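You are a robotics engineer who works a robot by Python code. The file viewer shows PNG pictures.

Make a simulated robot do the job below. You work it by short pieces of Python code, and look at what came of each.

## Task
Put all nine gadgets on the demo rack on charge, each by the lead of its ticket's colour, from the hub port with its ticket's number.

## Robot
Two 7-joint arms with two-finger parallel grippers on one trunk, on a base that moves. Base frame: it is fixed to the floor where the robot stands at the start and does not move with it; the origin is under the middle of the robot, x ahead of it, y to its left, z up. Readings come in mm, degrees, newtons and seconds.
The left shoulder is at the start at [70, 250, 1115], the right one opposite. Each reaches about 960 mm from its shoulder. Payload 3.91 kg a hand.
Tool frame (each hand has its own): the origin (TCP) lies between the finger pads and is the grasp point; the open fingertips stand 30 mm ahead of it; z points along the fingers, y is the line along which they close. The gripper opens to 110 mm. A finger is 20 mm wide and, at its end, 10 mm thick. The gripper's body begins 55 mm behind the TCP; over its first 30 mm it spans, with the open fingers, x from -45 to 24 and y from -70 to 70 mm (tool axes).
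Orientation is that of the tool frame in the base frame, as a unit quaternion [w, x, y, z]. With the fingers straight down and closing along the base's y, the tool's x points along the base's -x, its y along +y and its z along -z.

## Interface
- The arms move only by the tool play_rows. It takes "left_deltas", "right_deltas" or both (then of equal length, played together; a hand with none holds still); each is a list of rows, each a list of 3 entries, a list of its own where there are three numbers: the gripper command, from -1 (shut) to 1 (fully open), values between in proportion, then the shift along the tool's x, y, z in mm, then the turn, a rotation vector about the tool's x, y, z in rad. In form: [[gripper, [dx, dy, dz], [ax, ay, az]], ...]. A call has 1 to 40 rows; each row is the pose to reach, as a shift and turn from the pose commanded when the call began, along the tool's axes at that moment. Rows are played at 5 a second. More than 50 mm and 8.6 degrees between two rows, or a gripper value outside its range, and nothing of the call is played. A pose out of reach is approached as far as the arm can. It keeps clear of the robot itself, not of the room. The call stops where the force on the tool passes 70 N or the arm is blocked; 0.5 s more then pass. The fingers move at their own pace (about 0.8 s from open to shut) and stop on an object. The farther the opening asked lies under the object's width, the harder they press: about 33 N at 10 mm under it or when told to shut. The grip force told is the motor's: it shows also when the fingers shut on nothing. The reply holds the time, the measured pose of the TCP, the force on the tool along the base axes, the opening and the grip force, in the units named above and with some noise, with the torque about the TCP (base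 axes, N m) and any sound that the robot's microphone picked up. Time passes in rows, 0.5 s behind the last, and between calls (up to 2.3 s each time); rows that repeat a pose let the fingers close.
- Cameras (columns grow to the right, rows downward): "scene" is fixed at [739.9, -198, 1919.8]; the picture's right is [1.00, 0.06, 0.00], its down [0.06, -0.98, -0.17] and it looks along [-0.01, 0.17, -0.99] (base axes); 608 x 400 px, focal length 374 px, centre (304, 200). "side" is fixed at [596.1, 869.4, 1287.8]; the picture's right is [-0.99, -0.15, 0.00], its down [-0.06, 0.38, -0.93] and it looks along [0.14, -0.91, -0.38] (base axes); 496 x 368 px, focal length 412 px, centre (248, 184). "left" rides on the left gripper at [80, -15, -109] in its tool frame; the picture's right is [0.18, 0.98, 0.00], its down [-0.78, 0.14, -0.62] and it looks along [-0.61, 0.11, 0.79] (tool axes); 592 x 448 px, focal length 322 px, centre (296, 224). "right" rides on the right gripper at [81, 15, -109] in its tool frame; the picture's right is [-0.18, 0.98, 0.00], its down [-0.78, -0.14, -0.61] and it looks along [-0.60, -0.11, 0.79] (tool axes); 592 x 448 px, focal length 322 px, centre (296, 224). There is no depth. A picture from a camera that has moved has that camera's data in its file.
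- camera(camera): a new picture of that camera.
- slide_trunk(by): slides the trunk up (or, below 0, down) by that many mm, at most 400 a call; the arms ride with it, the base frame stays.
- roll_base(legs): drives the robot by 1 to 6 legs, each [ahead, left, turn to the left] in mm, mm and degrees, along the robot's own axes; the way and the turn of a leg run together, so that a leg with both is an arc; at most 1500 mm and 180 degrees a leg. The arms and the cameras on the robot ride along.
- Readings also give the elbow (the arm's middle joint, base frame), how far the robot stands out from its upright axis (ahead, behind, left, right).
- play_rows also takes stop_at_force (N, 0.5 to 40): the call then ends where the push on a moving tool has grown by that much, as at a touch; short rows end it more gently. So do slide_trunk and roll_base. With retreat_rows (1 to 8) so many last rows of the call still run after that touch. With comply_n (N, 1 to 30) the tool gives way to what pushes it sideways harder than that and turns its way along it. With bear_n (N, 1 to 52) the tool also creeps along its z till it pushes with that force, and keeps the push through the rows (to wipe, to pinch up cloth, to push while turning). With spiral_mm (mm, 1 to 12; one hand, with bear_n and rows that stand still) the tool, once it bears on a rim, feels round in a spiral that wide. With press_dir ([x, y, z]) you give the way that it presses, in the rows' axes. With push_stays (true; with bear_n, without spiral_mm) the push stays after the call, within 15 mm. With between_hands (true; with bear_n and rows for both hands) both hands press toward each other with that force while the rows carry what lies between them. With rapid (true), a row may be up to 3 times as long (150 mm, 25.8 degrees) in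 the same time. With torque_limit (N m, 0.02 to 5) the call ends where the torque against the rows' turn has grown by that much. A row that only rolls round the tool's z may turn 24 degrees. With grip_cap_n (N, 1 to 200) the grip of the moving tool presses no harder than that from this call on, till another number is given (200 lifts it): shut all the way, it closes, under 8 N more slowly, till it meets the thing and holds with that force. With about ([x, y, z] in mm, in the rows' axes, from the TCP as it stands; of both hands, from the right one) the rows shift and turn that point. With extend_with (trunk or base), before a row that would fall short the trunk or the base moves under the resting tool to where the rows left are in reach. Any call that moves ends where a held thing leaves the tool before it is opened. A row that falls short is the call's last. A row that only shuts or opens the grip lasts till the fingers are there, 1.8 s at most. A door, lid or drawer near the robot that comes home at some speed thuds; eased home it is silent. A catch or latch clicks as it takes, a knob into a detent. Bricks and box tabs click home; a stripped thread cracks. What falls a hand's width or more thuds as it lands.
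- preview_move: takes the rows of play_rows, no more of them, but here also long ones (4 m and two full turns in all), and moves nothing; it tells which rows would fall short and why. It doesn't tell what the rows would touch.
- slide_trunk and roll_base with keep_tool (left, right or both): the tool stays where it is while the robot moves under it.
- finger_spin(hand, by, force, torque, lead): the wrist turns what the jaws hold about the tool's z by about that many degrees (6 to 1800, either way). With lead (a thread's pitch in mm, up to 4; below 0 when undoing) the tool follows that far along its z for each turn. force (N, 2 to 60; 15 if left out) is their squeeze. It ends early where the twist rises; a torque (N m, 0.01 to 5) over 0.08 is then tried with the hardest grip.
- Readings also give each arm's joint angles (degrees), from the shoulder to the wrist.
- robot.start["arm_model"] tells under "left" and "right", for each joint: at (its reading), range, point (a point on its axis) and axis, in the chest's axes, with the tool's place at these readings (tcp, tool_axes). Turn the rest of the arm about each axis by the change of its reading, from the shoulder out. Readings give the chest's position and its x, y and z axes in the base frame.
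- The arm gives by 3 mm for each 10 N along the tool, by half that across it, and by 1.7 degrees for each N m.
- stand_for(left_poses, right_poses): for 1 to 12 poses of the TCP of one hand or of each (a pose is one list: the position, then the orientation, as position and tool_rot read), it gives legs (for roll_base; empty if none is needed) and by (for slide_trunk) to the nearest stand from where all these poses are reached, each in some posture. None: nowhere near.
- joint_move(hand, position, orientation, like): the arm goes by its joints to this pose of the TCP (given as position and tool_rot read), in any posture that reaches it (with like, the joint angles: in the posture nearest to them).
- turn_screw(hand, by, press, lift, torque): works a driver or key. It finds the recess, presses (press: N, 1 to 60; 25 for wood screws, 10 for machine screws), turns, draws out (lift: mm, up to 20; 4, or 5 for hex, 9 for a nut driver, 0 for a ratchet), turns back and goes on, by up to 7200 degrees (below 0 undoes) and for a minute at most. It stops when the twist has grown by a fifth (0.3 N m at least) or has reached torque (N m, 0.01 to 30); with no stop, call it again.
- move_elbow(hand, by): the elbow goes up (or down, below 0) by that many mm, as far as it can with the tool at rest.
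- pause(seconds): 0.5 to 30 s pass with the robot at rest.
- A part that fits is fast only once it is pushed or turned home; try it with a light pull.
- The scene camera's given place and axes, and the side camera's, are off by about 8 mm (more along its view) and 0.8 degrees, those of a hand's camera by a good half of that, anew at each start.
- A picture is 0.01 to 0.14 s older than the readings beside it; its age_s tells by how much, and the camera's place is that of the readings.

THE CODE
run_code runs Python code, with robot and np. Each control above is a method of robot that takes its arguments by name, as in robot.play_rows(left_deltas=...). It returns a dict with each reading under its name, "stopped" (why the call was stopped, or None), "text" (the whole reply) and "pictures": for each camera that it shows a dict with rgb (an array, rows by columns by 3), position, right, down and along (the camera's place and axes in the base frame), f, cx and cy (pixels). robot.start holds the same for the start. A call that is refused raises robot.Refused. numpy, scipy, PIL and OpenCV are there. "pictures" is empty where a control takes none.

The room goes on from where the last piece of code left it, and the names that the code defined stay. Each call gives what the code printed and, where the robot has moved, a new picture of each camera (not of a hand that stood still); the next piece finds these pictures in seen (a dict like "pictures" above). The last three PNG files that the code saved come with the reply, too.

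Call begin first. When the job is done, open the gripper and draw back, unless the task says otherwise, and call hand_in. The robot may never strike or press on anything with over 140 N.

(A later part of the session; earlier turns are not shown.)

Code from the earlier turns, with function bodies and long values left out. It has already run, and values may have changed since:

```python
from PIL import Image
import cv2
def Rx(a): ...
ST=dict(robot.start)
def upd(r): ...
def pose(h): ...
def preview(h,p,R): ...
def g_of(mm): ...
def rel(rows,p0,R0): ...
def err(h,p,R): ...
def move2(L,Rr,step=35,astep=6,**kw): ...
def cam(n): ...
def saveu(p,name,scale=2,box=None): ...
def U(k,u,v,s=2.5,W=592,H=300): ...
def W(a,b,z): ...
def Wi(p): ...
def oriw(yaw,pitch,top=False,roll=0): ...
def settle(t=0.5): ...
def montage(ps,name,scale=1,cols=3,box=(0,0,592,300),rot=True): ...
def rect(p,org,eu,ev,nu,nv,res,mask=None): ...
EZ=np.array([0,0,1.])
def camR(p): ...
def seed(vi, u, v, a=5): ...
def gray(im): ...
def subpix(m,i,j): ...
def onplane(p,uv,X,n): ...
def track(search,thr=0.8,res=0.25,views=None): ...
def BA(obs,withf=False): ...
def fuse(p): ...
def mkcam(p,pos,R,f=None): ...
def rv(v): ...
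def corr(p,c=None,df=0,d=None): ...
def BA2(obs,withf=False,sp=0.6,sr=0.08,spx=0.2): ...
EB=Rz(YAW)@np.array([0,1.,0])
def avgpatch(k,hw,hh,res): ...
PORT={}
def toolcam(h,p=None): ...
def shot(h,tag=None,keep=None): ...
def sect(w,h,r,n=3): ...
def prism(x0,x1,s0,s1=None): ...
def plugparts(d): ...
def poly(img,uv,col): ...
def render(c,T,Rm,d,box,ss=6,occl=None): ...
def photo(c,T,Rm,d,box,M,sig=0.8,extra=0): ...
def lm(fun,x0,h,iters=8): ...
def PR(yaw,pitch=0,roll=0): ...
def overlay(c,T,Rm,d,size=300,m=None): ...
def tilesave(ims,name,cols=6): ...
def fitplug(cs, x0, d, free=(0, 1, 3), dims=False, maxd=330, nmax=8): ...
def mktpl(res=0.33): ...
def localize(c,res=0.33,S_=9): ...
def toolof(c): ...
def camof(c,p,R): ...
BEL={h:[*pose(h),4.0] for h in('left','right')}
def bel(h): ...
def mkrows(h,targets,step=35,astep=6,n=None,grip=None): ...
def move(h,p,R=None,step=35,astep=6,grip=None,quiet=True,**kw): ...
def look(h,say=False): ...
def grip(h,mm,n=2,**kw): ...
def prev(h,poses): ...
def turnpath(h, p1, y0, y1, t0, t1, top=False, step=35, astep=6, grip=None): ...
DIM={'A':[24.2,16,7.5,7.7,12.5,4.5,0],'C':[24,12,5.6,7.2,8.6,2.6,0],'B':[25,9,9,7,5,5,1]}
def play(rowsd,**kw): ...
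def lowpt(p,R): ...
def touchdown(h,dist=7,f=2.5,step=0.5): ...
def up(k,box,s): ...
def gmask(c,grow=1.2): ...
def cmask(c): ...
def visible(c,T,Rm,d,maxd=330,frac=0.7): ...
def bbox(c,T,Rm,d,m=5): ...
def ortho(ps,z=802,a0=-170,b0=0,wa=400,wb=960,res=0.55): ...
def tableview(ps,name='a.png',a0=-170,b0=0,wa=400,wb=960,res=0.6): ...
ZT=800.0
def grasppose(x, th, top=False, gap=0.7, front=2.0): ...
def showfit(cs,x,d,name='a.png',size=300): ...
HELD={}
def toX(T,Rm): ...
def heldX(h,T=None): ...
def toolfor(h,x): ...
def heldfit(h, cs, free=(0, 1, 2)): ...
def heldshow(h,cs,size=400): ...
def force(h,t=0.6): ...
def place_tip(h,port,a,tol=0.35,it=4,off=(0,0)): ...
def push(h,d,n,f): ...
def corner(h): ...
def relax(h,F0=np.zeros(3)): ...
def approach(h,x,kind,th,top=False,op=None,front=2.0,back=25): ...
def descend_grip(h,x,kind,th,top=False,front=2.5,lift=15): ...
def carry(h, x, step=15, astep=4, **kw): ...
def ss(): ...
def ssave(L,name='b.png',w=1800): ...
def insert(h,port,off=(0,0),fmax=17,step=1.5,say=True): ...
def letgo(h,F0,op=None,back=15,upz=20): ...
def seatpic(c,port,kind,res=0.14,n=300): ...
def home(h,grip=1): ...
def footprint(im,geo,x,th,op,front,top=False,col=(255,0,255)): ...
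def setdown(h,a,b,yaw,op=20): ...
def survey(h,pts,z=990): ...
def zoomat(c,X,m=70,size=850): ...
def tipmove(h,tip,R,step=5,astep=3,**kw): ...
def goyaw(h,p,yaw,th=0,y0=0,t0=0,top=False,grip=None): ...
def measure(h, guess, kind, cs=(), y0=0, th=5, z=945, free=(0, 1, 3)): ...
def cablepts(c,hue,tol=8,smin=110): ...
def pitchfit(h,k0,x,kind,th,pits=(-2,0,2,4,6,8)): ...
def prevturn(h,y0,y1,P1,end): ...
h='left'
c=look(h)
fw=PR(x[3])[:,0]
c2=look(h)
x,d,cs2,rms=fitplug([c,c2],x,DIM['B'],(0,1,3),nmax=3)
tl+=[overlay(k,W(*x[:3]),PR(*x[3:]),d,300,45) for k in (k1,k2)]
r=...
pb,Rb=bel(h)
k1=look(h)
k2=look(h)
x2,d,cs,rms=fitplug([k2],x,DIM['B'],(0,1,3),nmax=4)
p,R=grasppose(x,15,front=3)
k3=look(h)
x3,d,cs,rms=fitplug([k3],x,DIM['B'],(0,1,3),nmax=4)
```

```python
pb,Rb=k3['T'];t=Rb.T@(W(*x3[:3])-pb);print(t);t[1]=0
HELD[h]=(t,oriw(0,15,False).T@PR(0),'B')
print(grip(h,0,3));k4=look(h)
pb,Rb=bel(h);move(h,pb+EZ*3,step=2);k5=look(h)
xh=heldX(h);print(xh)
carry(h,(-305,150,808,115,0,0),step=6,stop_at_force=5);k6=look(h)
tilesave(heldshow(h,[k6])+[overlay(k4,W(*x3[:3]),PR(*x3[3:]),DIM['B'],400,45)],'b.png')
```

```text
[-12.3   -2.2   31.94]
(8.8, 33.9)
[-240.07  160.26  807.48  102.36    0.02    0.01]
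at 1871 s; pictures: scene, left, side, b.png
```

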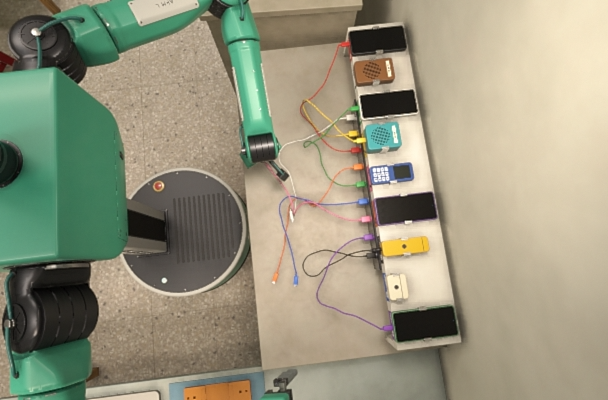

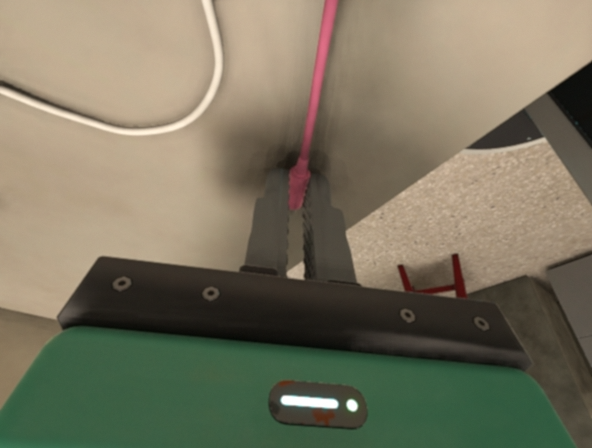

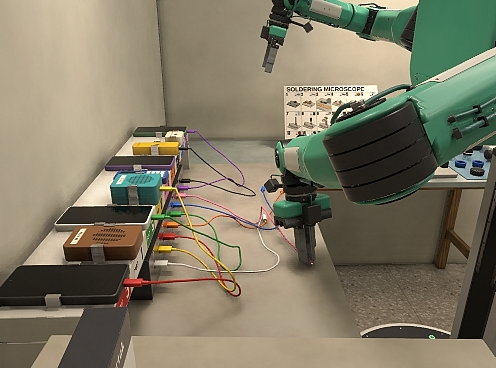

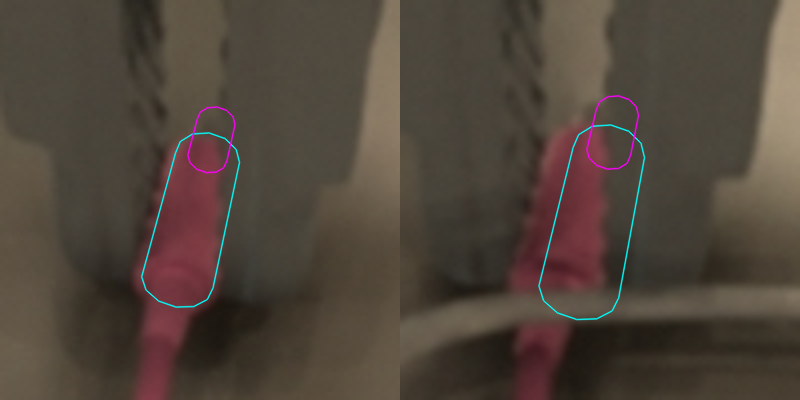

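```python
carry(h,(-290,110,900,110,0,0),step=12,stop_at_force=6);look(h)
carry(h,(-230,10,1040,70,0,0),step=15,stop_at_force=6);k1=look(h)
s1=robot.camera(camera='side')['pictures']['side']['rgb']
carry(h,(-150,0,1040,0,0,0),step=15,stop_at_force=6);k2=look(h)
s2=robot.camera(camera='side')['pictures']['side']['rgb']
Image.fromarray(np.hstack([s1[80:330,100:350],s2[80:330,100:350]])).resize((1500,750),Image.LANCZOS).save('a.png')
print(heldX(h))
```

```text
[-149.81    1.21 1039.44    0.25    0.22   -0.1 ]
at 1889 s; pictures: scene, left, side, a.png
```

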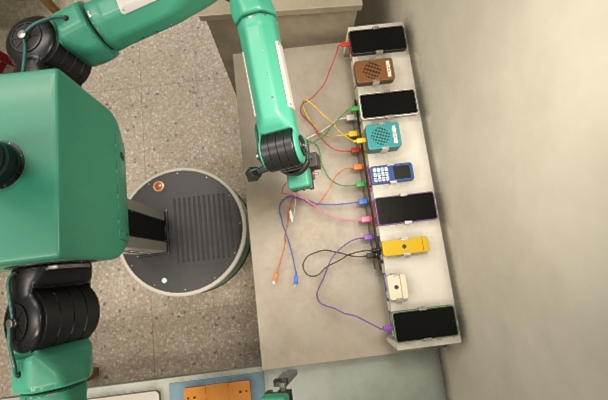

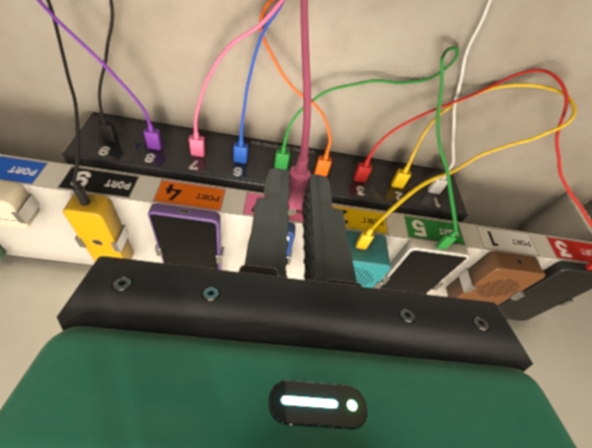

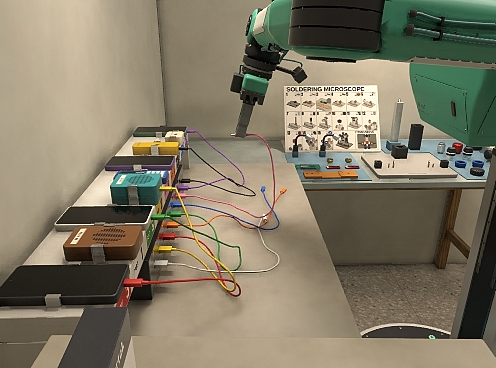

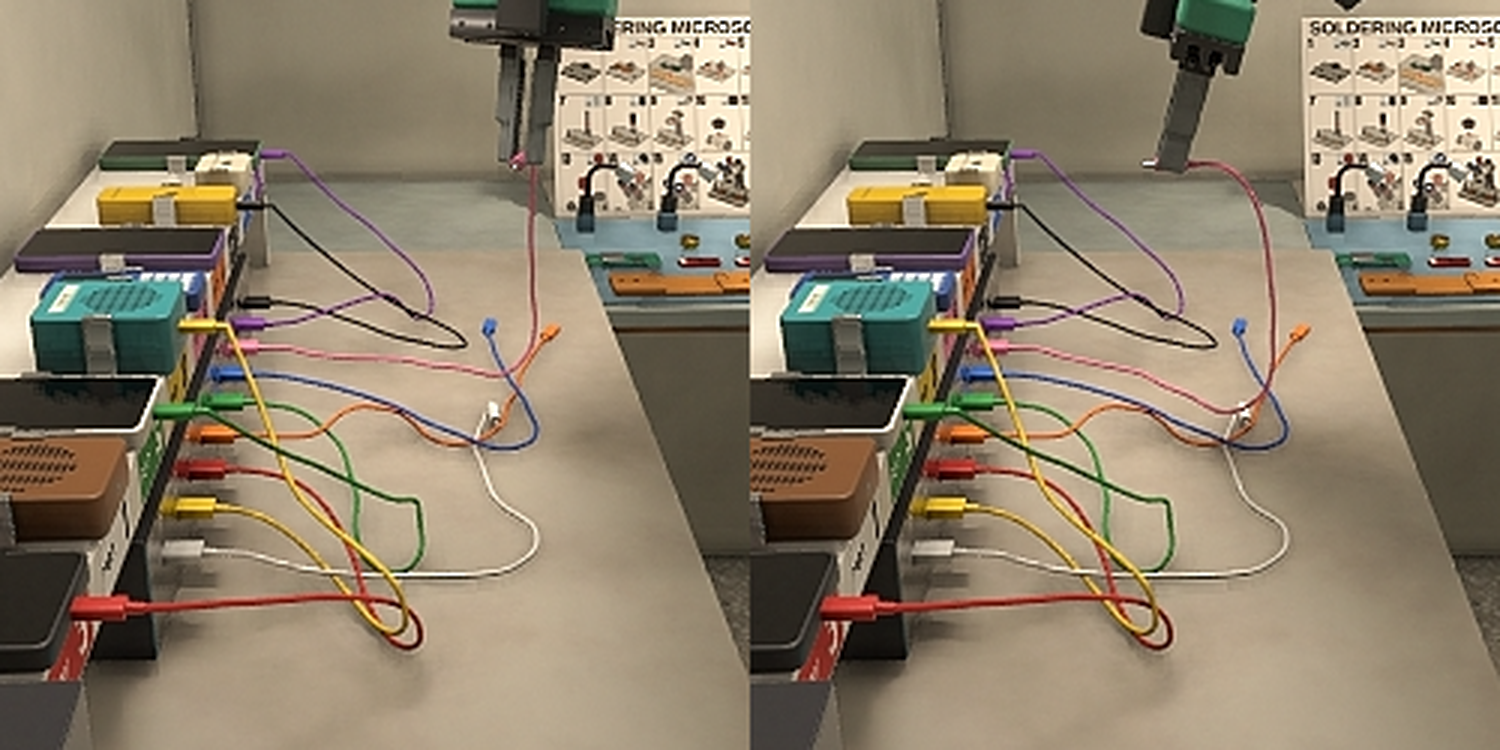

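```python
P=Wi(PORT['g4']);print(P)
carry(h,(-65,P[1],P[2]+25,0,0,0),step=12,stop_at_force=6);k1=look(h)
carry(h,(-30,P[1],P[2]+1,0,0,0),step=6,stop_at_force=6);k2=look(h)
print(heldX(h),k2['nloc'])
tilesave(heldshow(h,[k2],500),'b.png')
s2=robot.camera(camera='side')['pictures']['side']['rgb']
Image.fromarray(s2[120:240,120:260]).resize((1120,960),Image.LANCZOS).save('a.png')
```

```text
[  0.14   0.01 942.69]
[-29.99  -0.55 943.96  -0.24   0.04   0.02] 13
at 1897 s; pictures: scene, left, side, b.png, a.png
```

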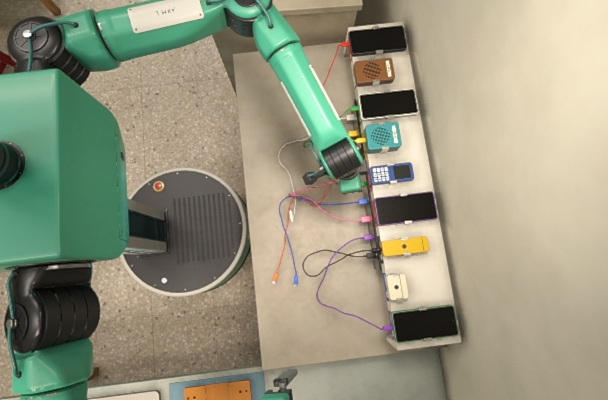

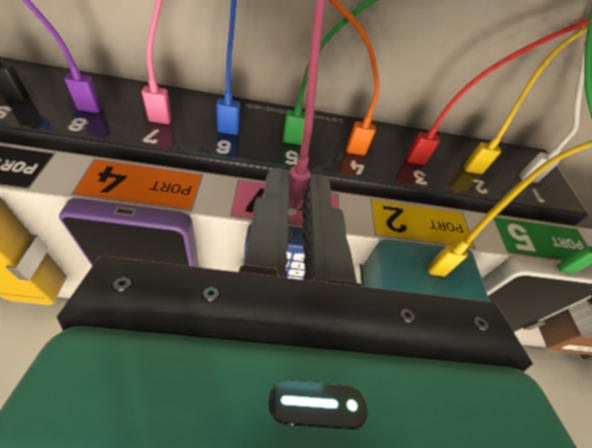

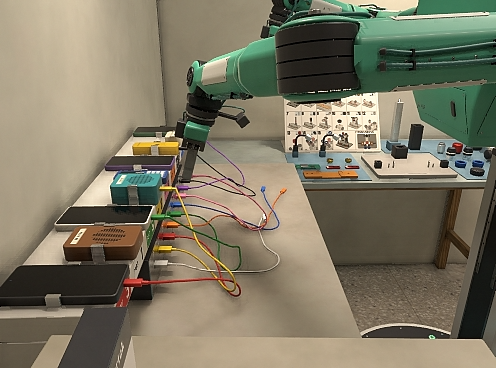

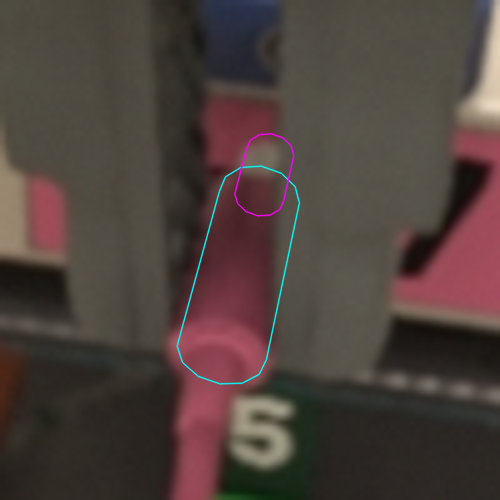

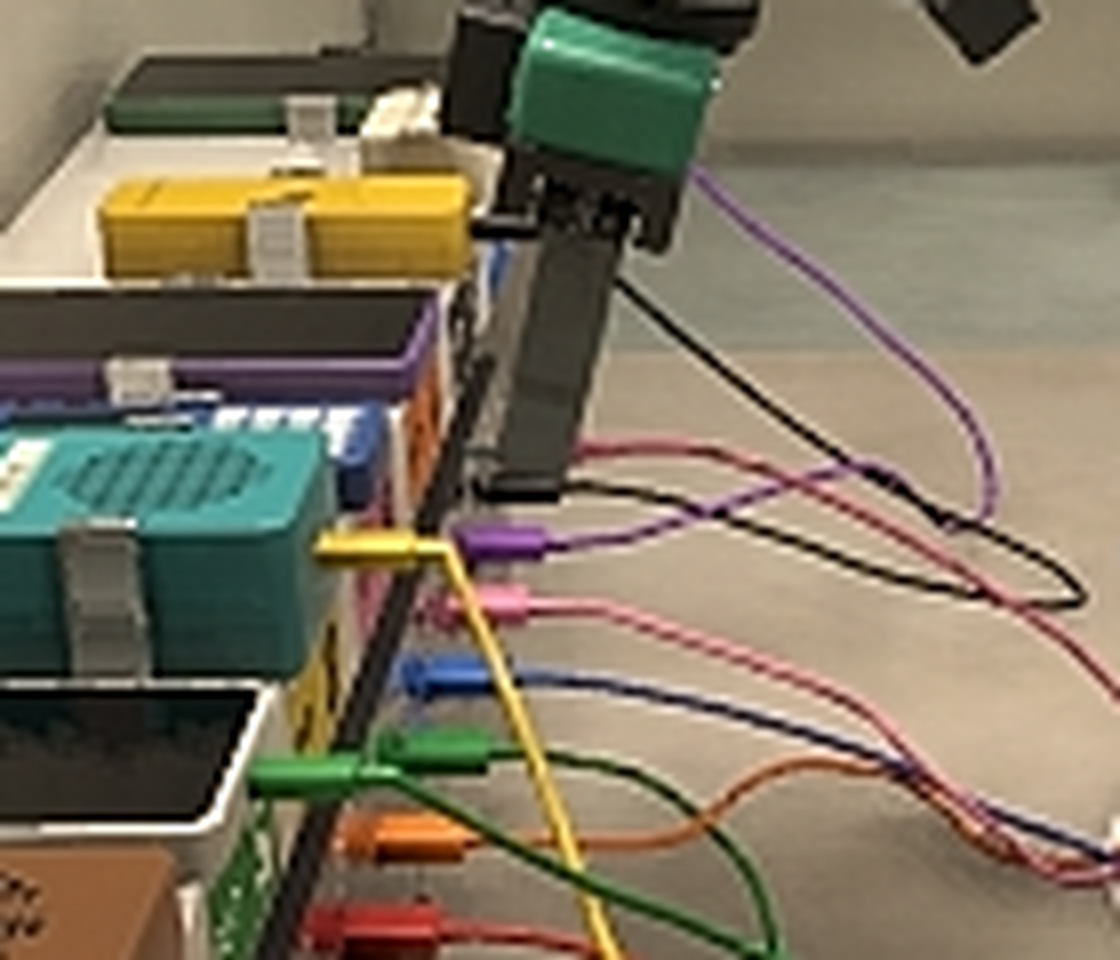

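```python
ok,F0,c=insert(h,'g4',step=1.2)
tilesave(heldshow(h,[c],500),'b.png')
```

```text
at [-11.87  -0.16   0.24   0.22   0.09  -0.38] n 13
SOUND heard snap
a -10.8 (-0.3 0.1) F -0 -1 1 n13 | a -9.1 (-0.1 0.9) F 1 -0 0 n13 | a -7.7 (-0.1 -0.1) F 0 -1 -3 n13 | a -6.9 (-0.1 -0.1) F -3 -1 -3 n13 | a -6.1 (-0.1 -0.1) F -3 -1 -3 n13 | a -5.2 (-0.1 -0.1) F -3 -1 -2 n13 | a -4.2 (-0.1 -0.2) F -4 -2 -3 n13 | a -3.8 (-0.1 -0.1) F -6 -1 -3 n13 | a -3.0 (-0.1 -0.2) F -6 -2 -0 n13 | a -2.4 (-0.1 -0.1) F -9 2 -2 n13 | a -0.0 (-0.1 -0.2) F -8 -1 -2 n13 | a 0.7 (-0.1 -0.2) F -7 -2 -2 n13 snap | a 1.7 (-0.1 -0.1) F -7 -1 -3 n13 | a 2.0 (-0.1 -0.1) F -13 -0 -2 n13 | a 2.0 (-0.1 -0.1) F -15 -0 -2 n13 | a 2.1 (-0.1 -0.1) F -18 1 -2 n13
IN snap True corner -0.5
at 1932 s; pictures: scene, left, side, b.png
```

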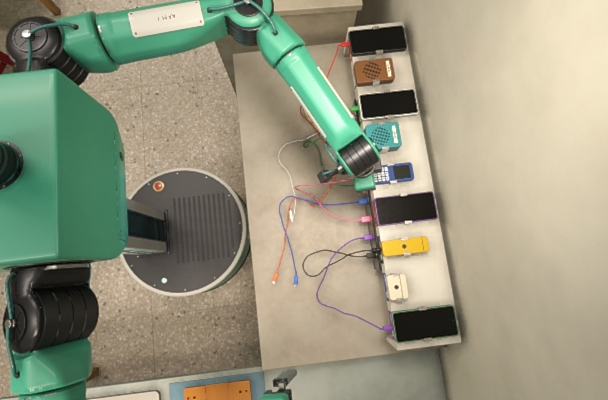

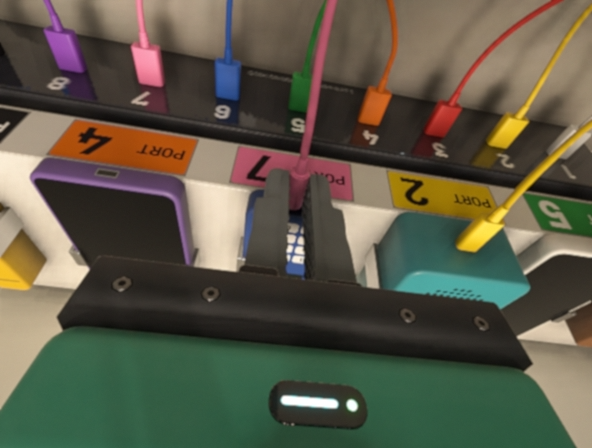

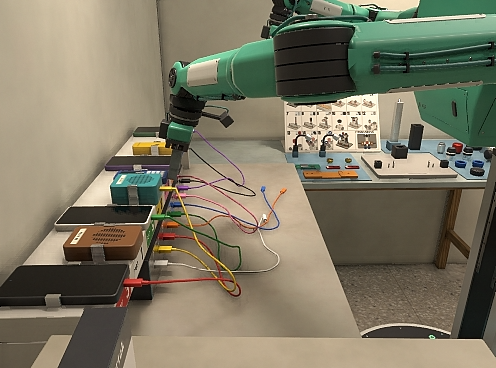

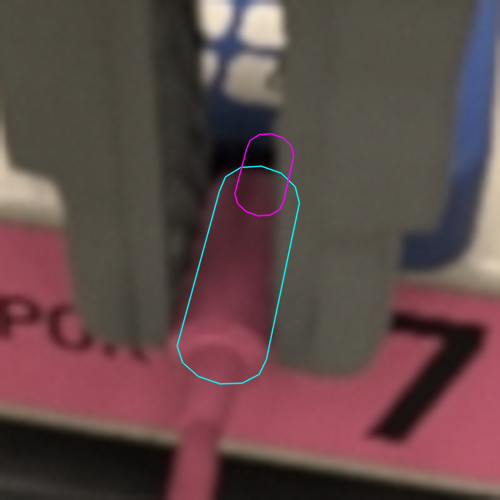

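```python
k1,k2=letgo(h,F0,back=6,upz=25)
move(h,W(-75,0,1050),oriw(0,3),grip=1);k3=look(h)
tilesave([seatpic(k,'g4','B') for k in (k2,k3)],'b.png')
s2=robot.camera(camera='side')['pictures']['side']['rgb']
Image.fromarray(s2[120:240,120:260]).resize((1120,960),Image.LANCZOS).save('a.png')
```

```text
relaxed [-3.77 -0.65 -2.5 ] [  2.21  -0.12 942.52   0.2   -0.28  -0.34]
at 1941 s; pictures: scene, left, side, b.png, a.png
```

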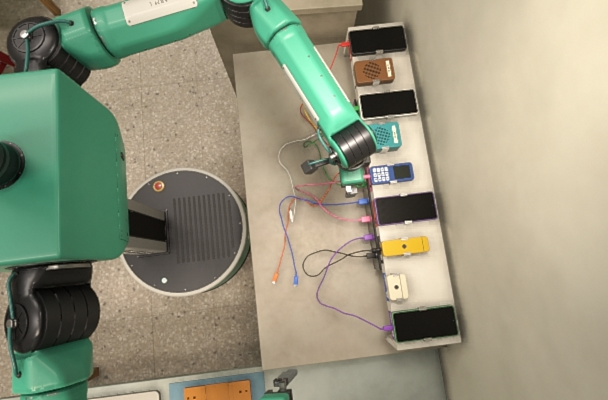

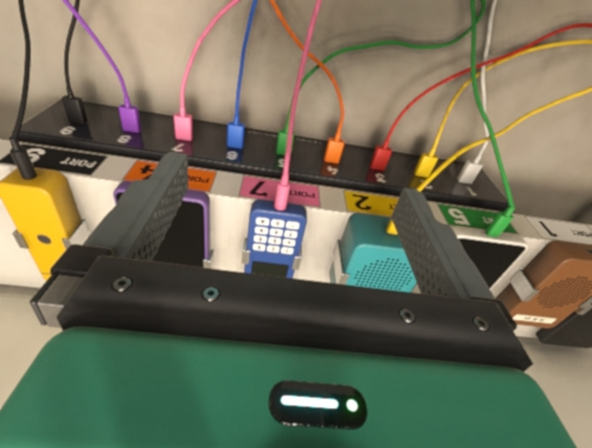

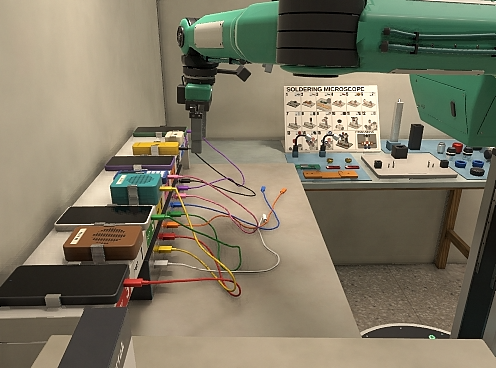

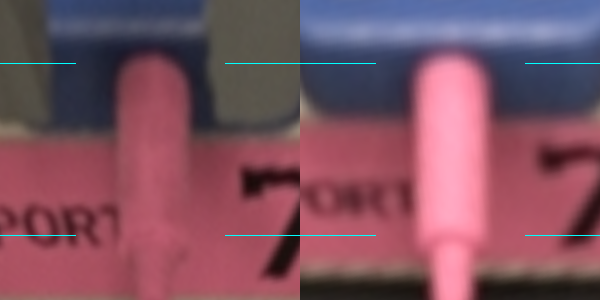

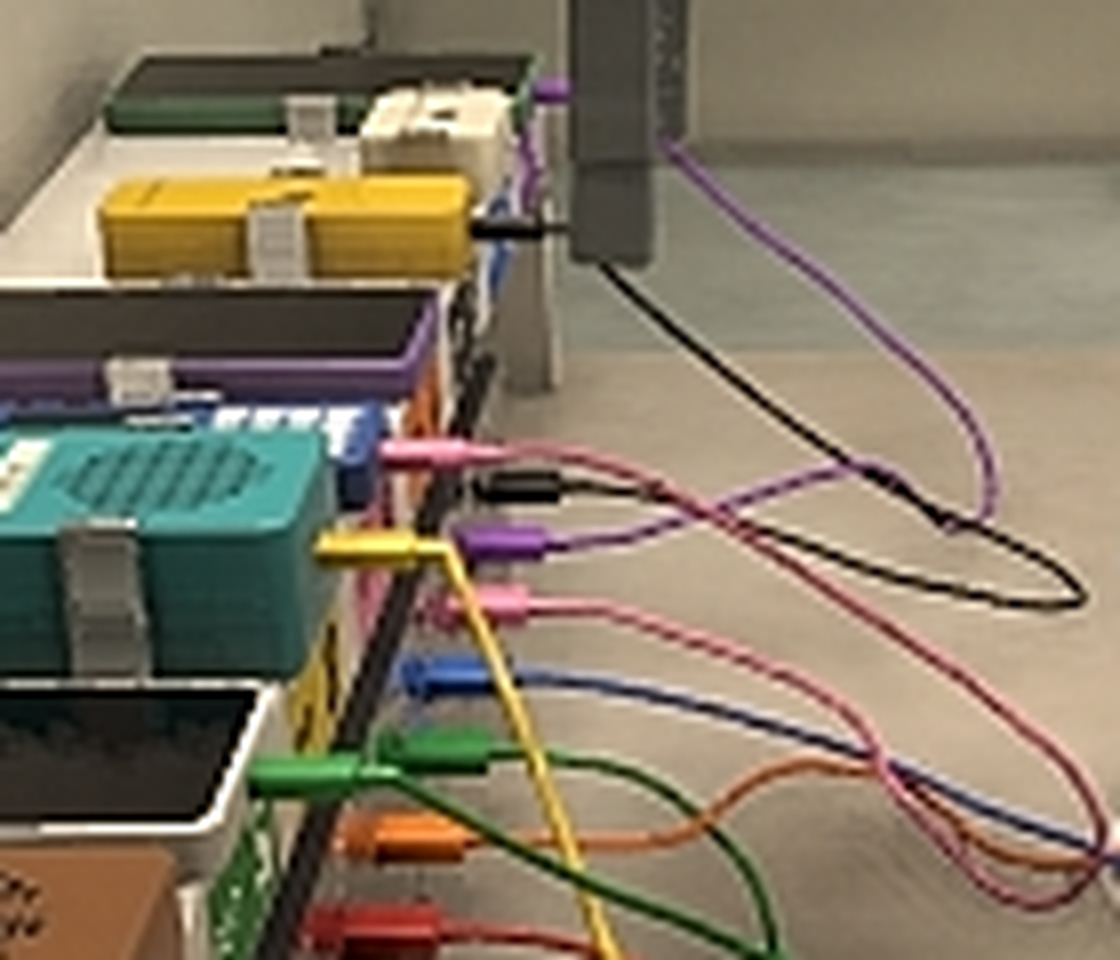

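```python
move('left',W(-200,300,1130),oriw(0,10),grip=1)
h='right'
move(h,W(-260,-330,1060),oriw(0,0),grip=1);c0=look(h)
cs=survey(h,[(-240,-200),(-240,-60)],1020)
tableview(cs+[c0],'a.png',-200,-100,330,520,0.4)
move(h,W(-235,-240,1020),oriw(0,0),grip=1);look(h)
x,tl=measure(h,(-233,-268,803,-98,0,0),'C',y0=0)
tilesave(tl,'b.png')
```

```text
right at [-260.03 -331.68 1054.  ] err [-0.27  1.66  6.  ] [ 0.73 -0.4   0.23] F [0.9, 0.6, 0.3] open 109.9
picture: b = 160 - 0.40*col, a = -35 - 0.40*row
plug [-234.4  -266.76  803.   -100.76    0.      0.  ] rms 4.0 2
at 1957 s; pictures: scene, right, left, side, a.png, b.png
```

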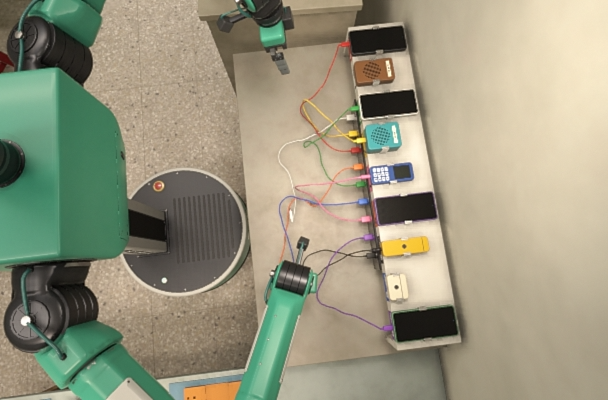

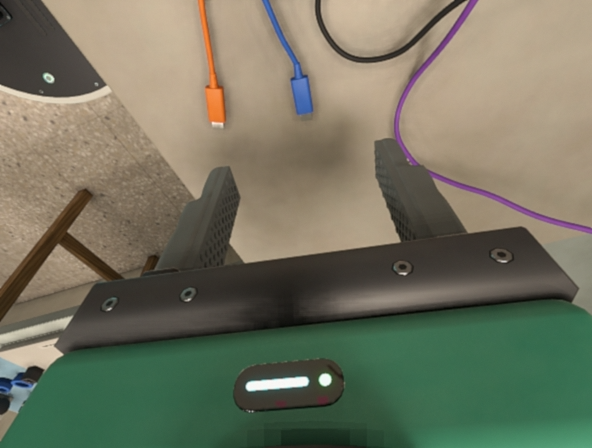

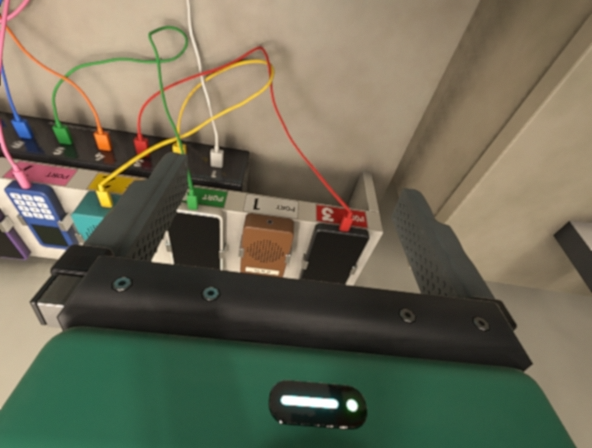

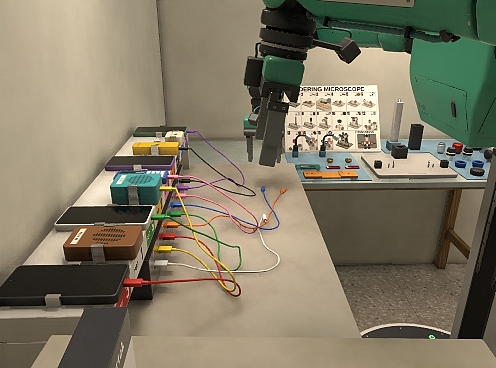

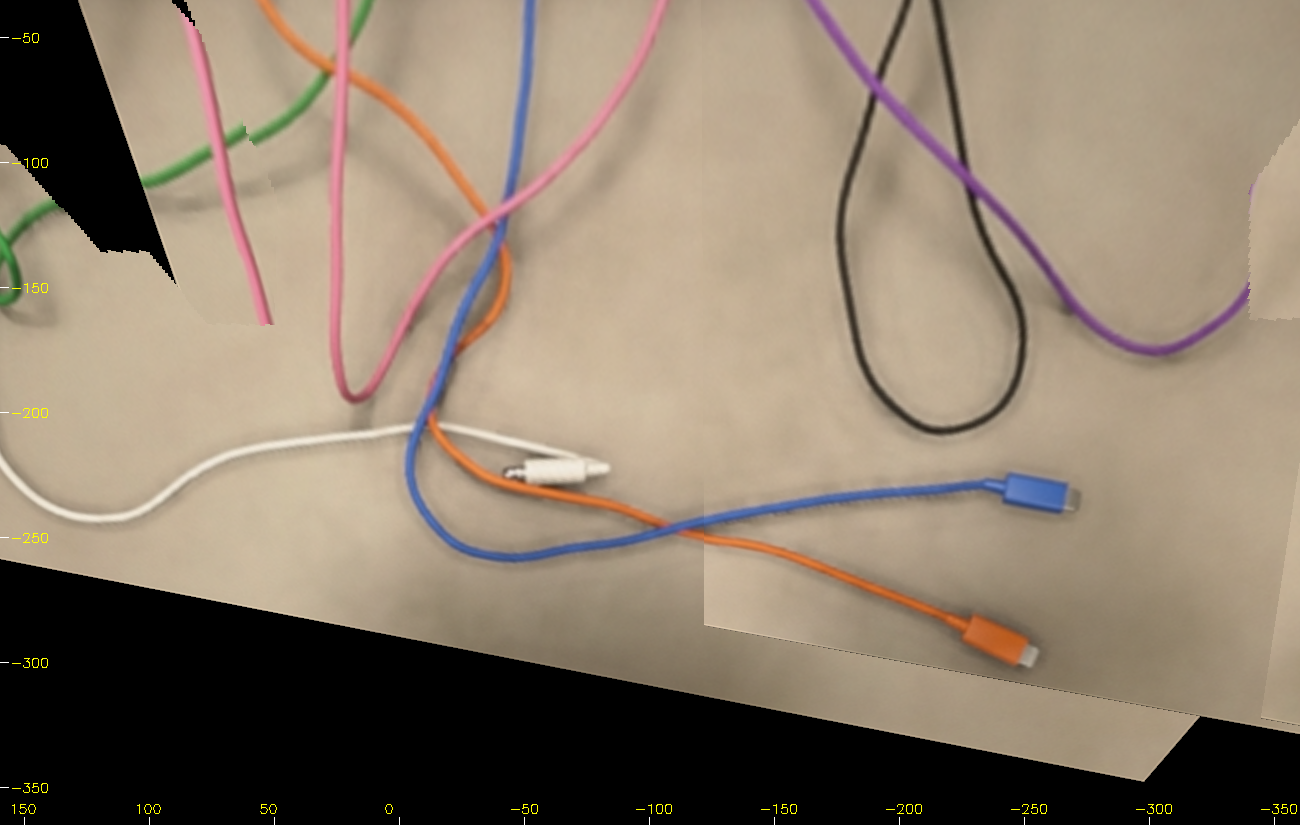

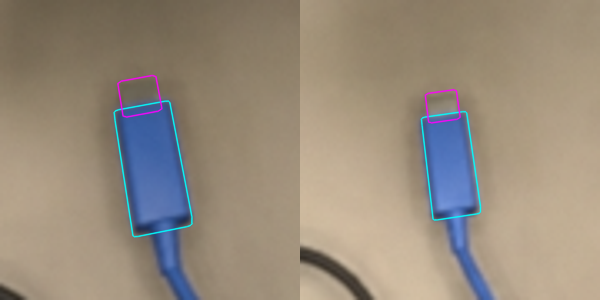

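```python
ks=approach(h,x,'C',15,front=3)
ks=descend_grip(h,x,'C',15,front=3)
tilesave([overlay(ks[0],W(*x[:3]),PR(*x[3:]),DIM['C'],400,50)]+heldshow(h,[ks[2]]),'b.png')
```

```text
refit [-234.21 -265.16  804.   -100.6    -0.19    2.06] 4.5 2 [84.9, 42.9, -116.2, 109.7, -107.2, 78.5, -6.9]
STOPPED: stopped in row 9 (right hand): the force on the tool changed by as much as was asked; the commanded pose now lies on the row's line, as far along as the tool got
touch: lowest corner z 799.86 F [-0.8, -0.3, 1.1]
before closing [-233.36 -266.91  803.   -100.25    0.      0.  ] df -0.05 u [-0.04 -0.01] in tool [-12.01  -0.1   33.04] rms 4.6
grip (10.8, 32.5)
at 1970 s; pictures: scene, right, side, b.png
```

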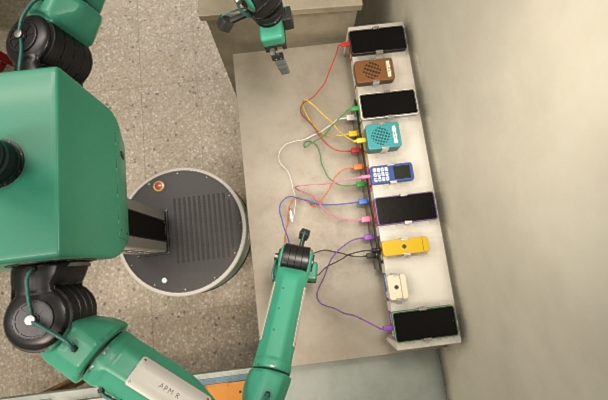

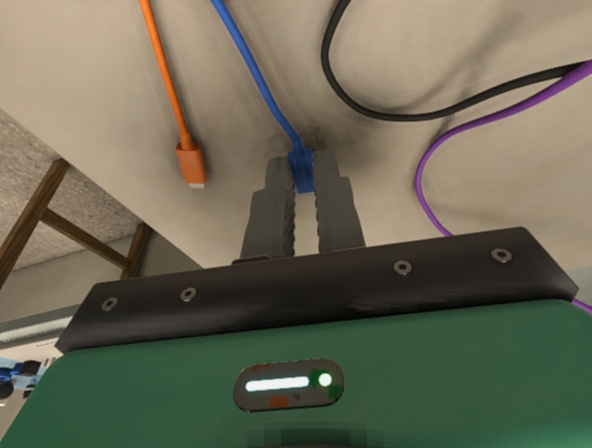

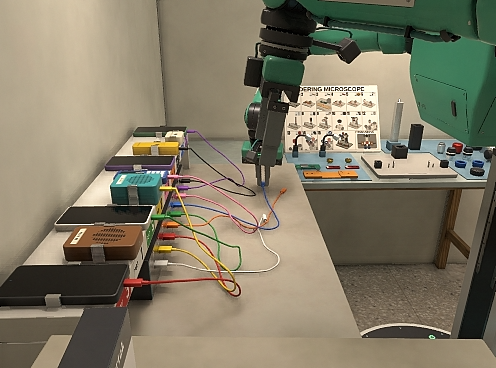

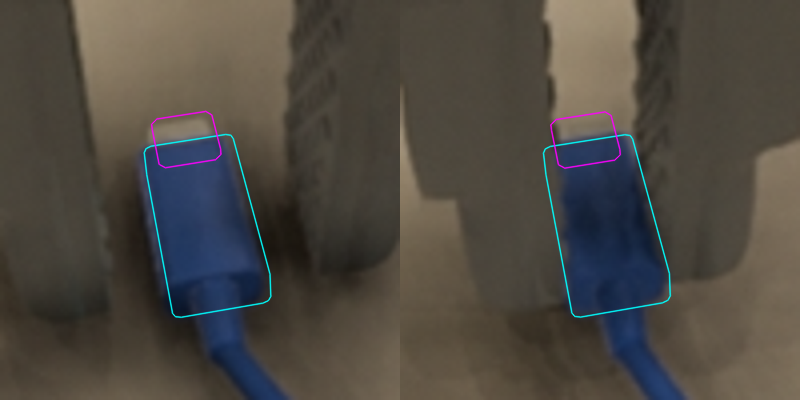

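```python
carry(h,(-240,-240,950,-90,0,0),step=14,stop_at_force=6);look(h)
carry(h,(-190,-260,1030,-40,0,0),step=14,stop_at_force=6);look(h)
s1=robot.camera(camera='side')['pictures']['side']['rgb']
P=Wi(PORT['g7']);print(P)
carry(h,(-130,P[1],1010,0,0,0),step=14,stop_at_force=6);look(h)
carry(h,(-65,P[1],P[2]+25,0,0,0),step=12,stop_at_force=6);k1=look(h)
carry(h,(-30,P[1],P[2]+1,0,0,0),step=6,stop_at_force=6);k2=look(h)
print(heldX(h),k2['nloc'],ST[h+'_force'])
tilesave(heldshow(h,[k2],500),'b.png')
s2=robot.camera(camera='side')['pictures']['side']['rgb']
Image.fromarray(np.hstack([s1[80:280,120:320],s2[80:280,120:320]])).resize((1500,750),Image.LANCZOS).save('a.png')
```

```text
[   0.01 -294.13  947.66]
[ -30.65 -293.05  949.03    0.12   -0.04    0.05] 4 [-0.6, -1.0, 0.3]
at 1992 s; pictures: scene, right, side, b.png, a.png
```

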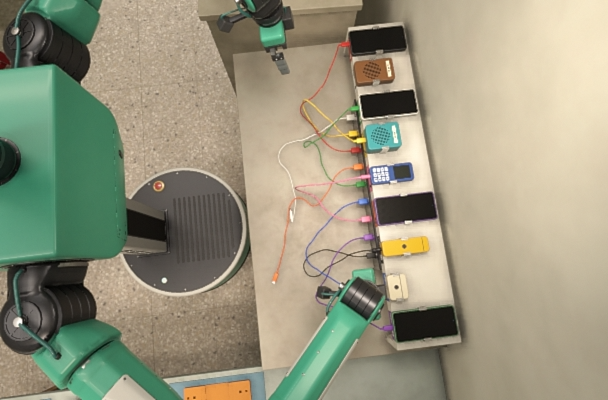

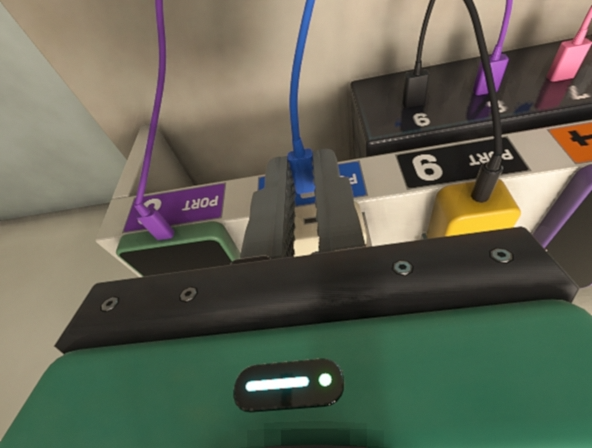

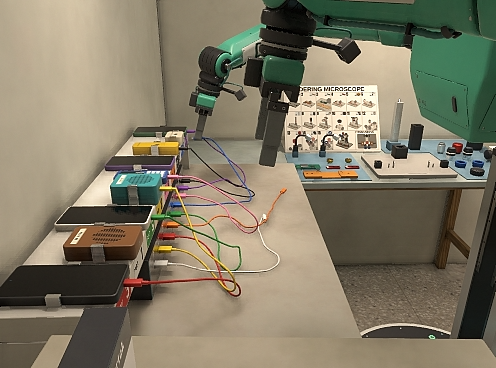

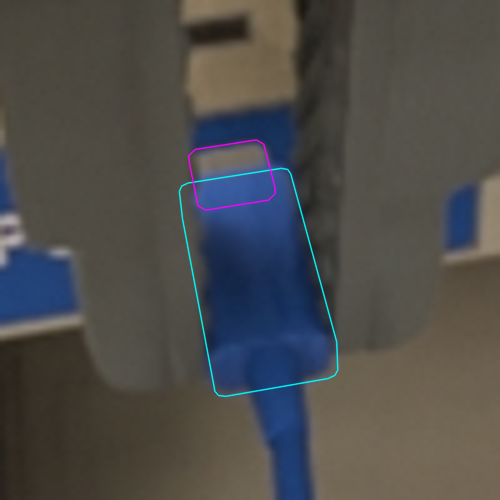

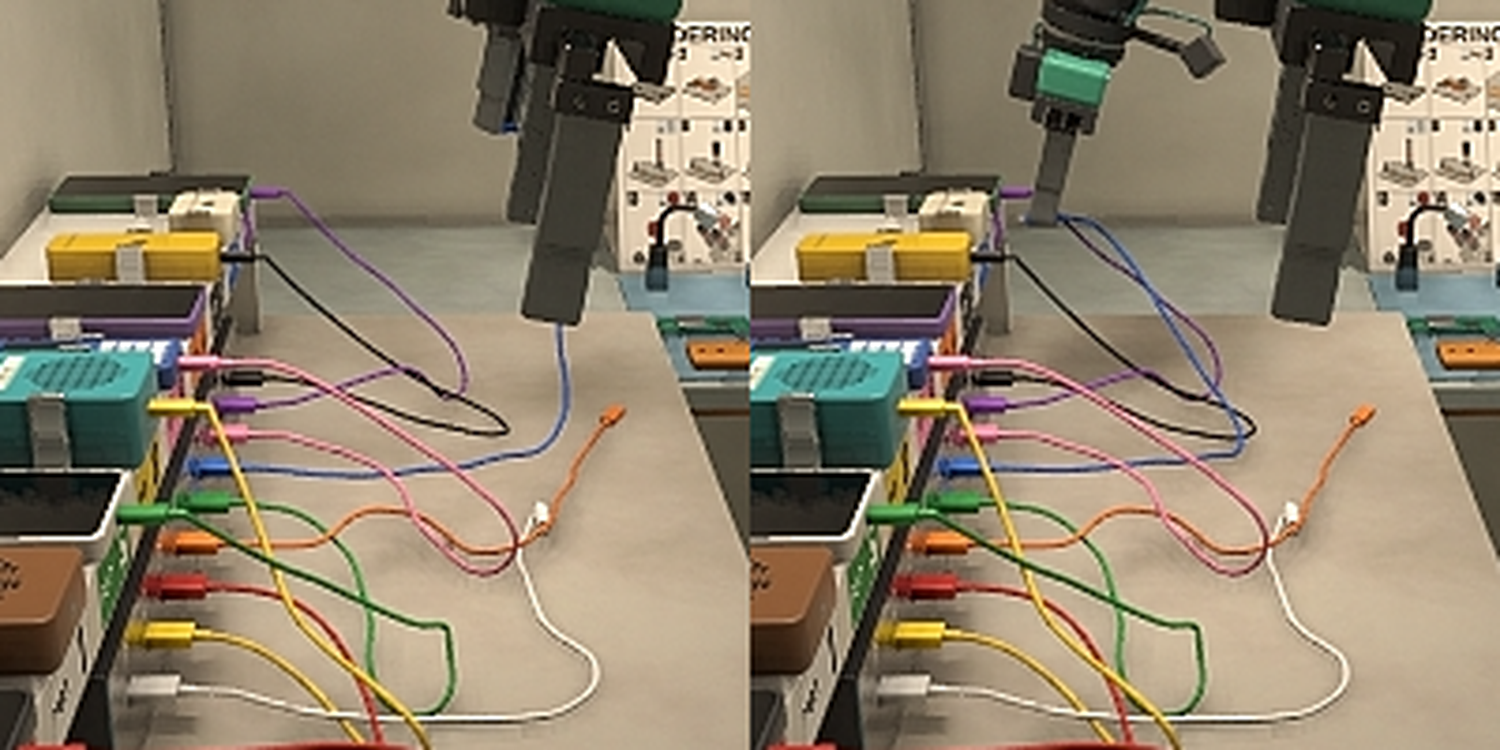

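```python
im=rect(k2,PORT['g7'],-EB,-EZ,400,400,0.08).copy();cv2.drawMarker(im,(200,200),(0,255,255),cv2.MARKER_CROSS,60,1)
ok,F0,c=insert(h,'g7',step=1.2)
tilesave([im]+heldshow(h,[c],400),'b.png')
```

```text
at [-10.95  -0.52  -0.42  -0.28   0.13  -0.3 ] n 3
SOUND heard snap
a -9.8 (-0.3 0.5) F 1 -1 -1 n3 | a -8.7 (-0.2 0.4) F 1 0 0 n3 | a -6.9 (-0.3 0.0) F -1 -0 1 n3 | a -6.1 (-0.1 0.0) F -2 -1 0 n3 | a -5.9 (-0.2 -0.0) F -3 0 0 n3 | a -5.4 (-0.1 0.0) F -5 -1 0 n3 | a -4.7 (-0.1 0.0) F -6 -1 1 n3 | a -4.1 (-0.1 0.0) F -8 -1 2 n3 | a -3.3 (-0.2 0.0) F -10 -0 1 n3 | a -3.2 (-0.2 0.0) F -10 -0 0 n3 | a -0.6 (-0.2 0.0) F -7 -1 0 n3 snap | a -0.0 (-0.2 -0.1) F -9 -0 2 n3 | a 0.0 (-0.3 -0.0) F -14 -3 2 n3 | a 0.1 (-0.2 -0.0) F -16 -3 2 n3 | a 0.1 (-0.2 -0.0) F -19 -0 2 n3
IN snap True corner -2.6
at 2027 s; pictures: scene, right, side, b.png
```

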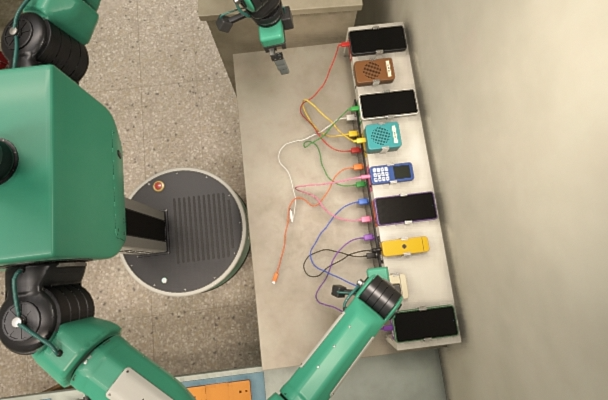

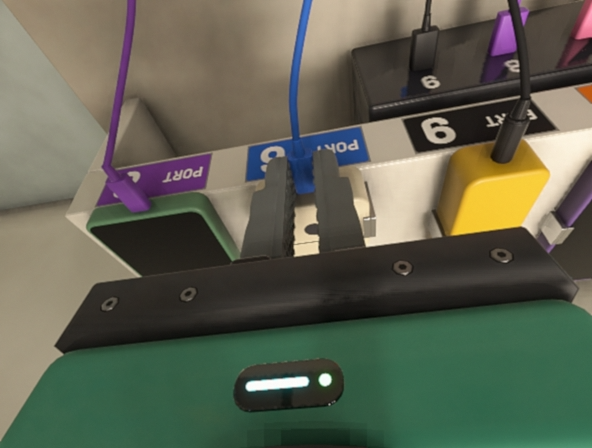

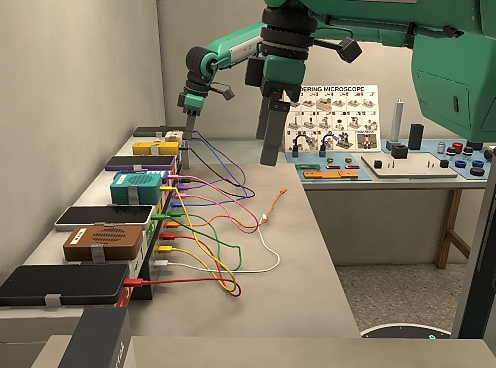

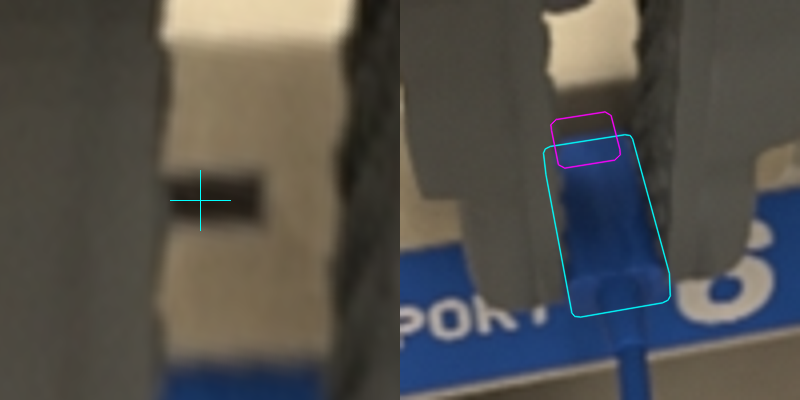

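```python
k1,k2=letgo(h,F0,back=6,upz=25)
move(h,W(-75,-294,1050),oriw(0,3),grip=1);k3=look(h)
sp=[seatpic(k,'g7','C') for k in (k2,k3)]
move(h,W(-250,-230,1030),oriw(0,0),grip=1);look(h)
x,tl=measure(h,(-295,-248,803,-115,0,0),'C',y0=0)
tilesave(sp+tl,'b.png')
```

```text
relaxed [-0.67 -0.9  -1.  ] [   0.03 -294.25  947.58   -0.27    0.09   -0.12]
plug [-295.15 -249.3   803.   -115.37    0.      0.  ] rms 5.3 2
at 2044 s; pictures: scene, right, side, b.png
```

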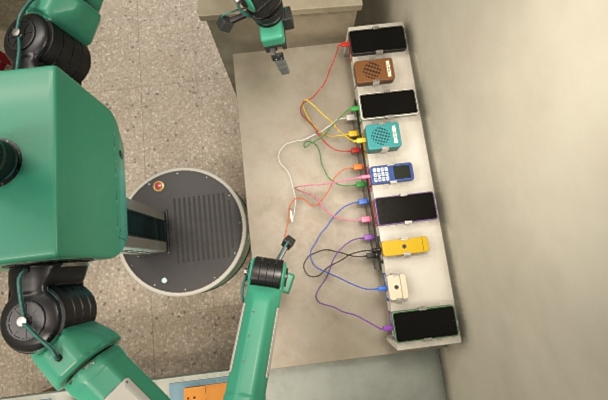

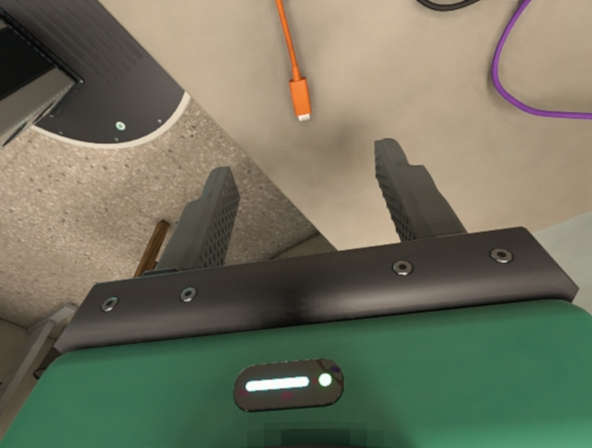

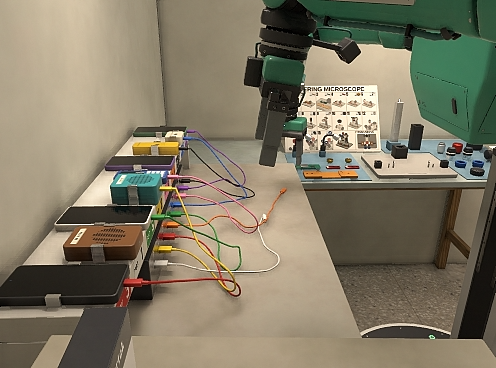

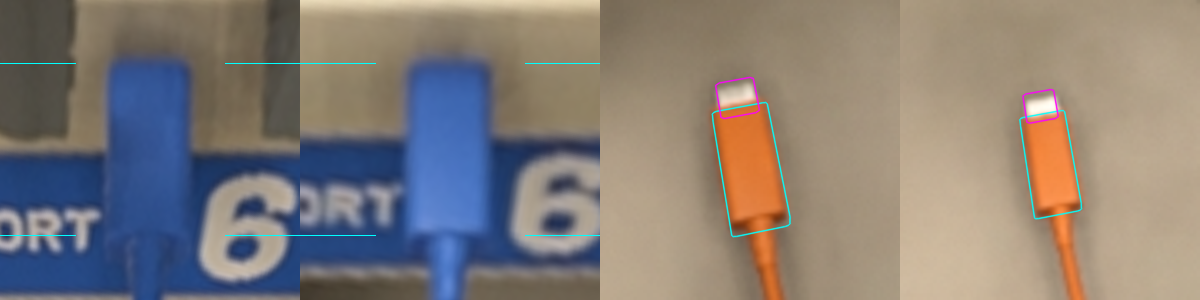

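```python
ks=approach(h,x,'C',15,front=3)
ks=descend_grip(h,x,'C',15,front=3)
tilesave([overlay(ks[0],W(*x[:3]),PR(*x[3:]),DIM['C'],400,50)]+heldshow(h,[ks[2]]),'b.png')
```

```text
refit [-294.35 -248.14  805.07 -115.33   -0.44    2.8 ] 4.6 2 [84.9, 43.1, -118.9, 116.4, -105.9, 77.7, 13.1]
STOPPED: stopped in row 11 (right hand): the force on the tool changed by as much as was asked; the commanded pose now lies on the row's line, as far along as the tool got
touch: lowest corner z 800.06 F [-0.2, -0.3, -0.1]
before closing [-296.19 -249.14  803.   -115.51    0.      0.  ] df 0.30 u [0.2  0.05] in tool [-12.22   0.15  33.64] rms 4.6
grip (10.6, 33.4)
at 2058 s; pictures: scene, right, side, b.png
```

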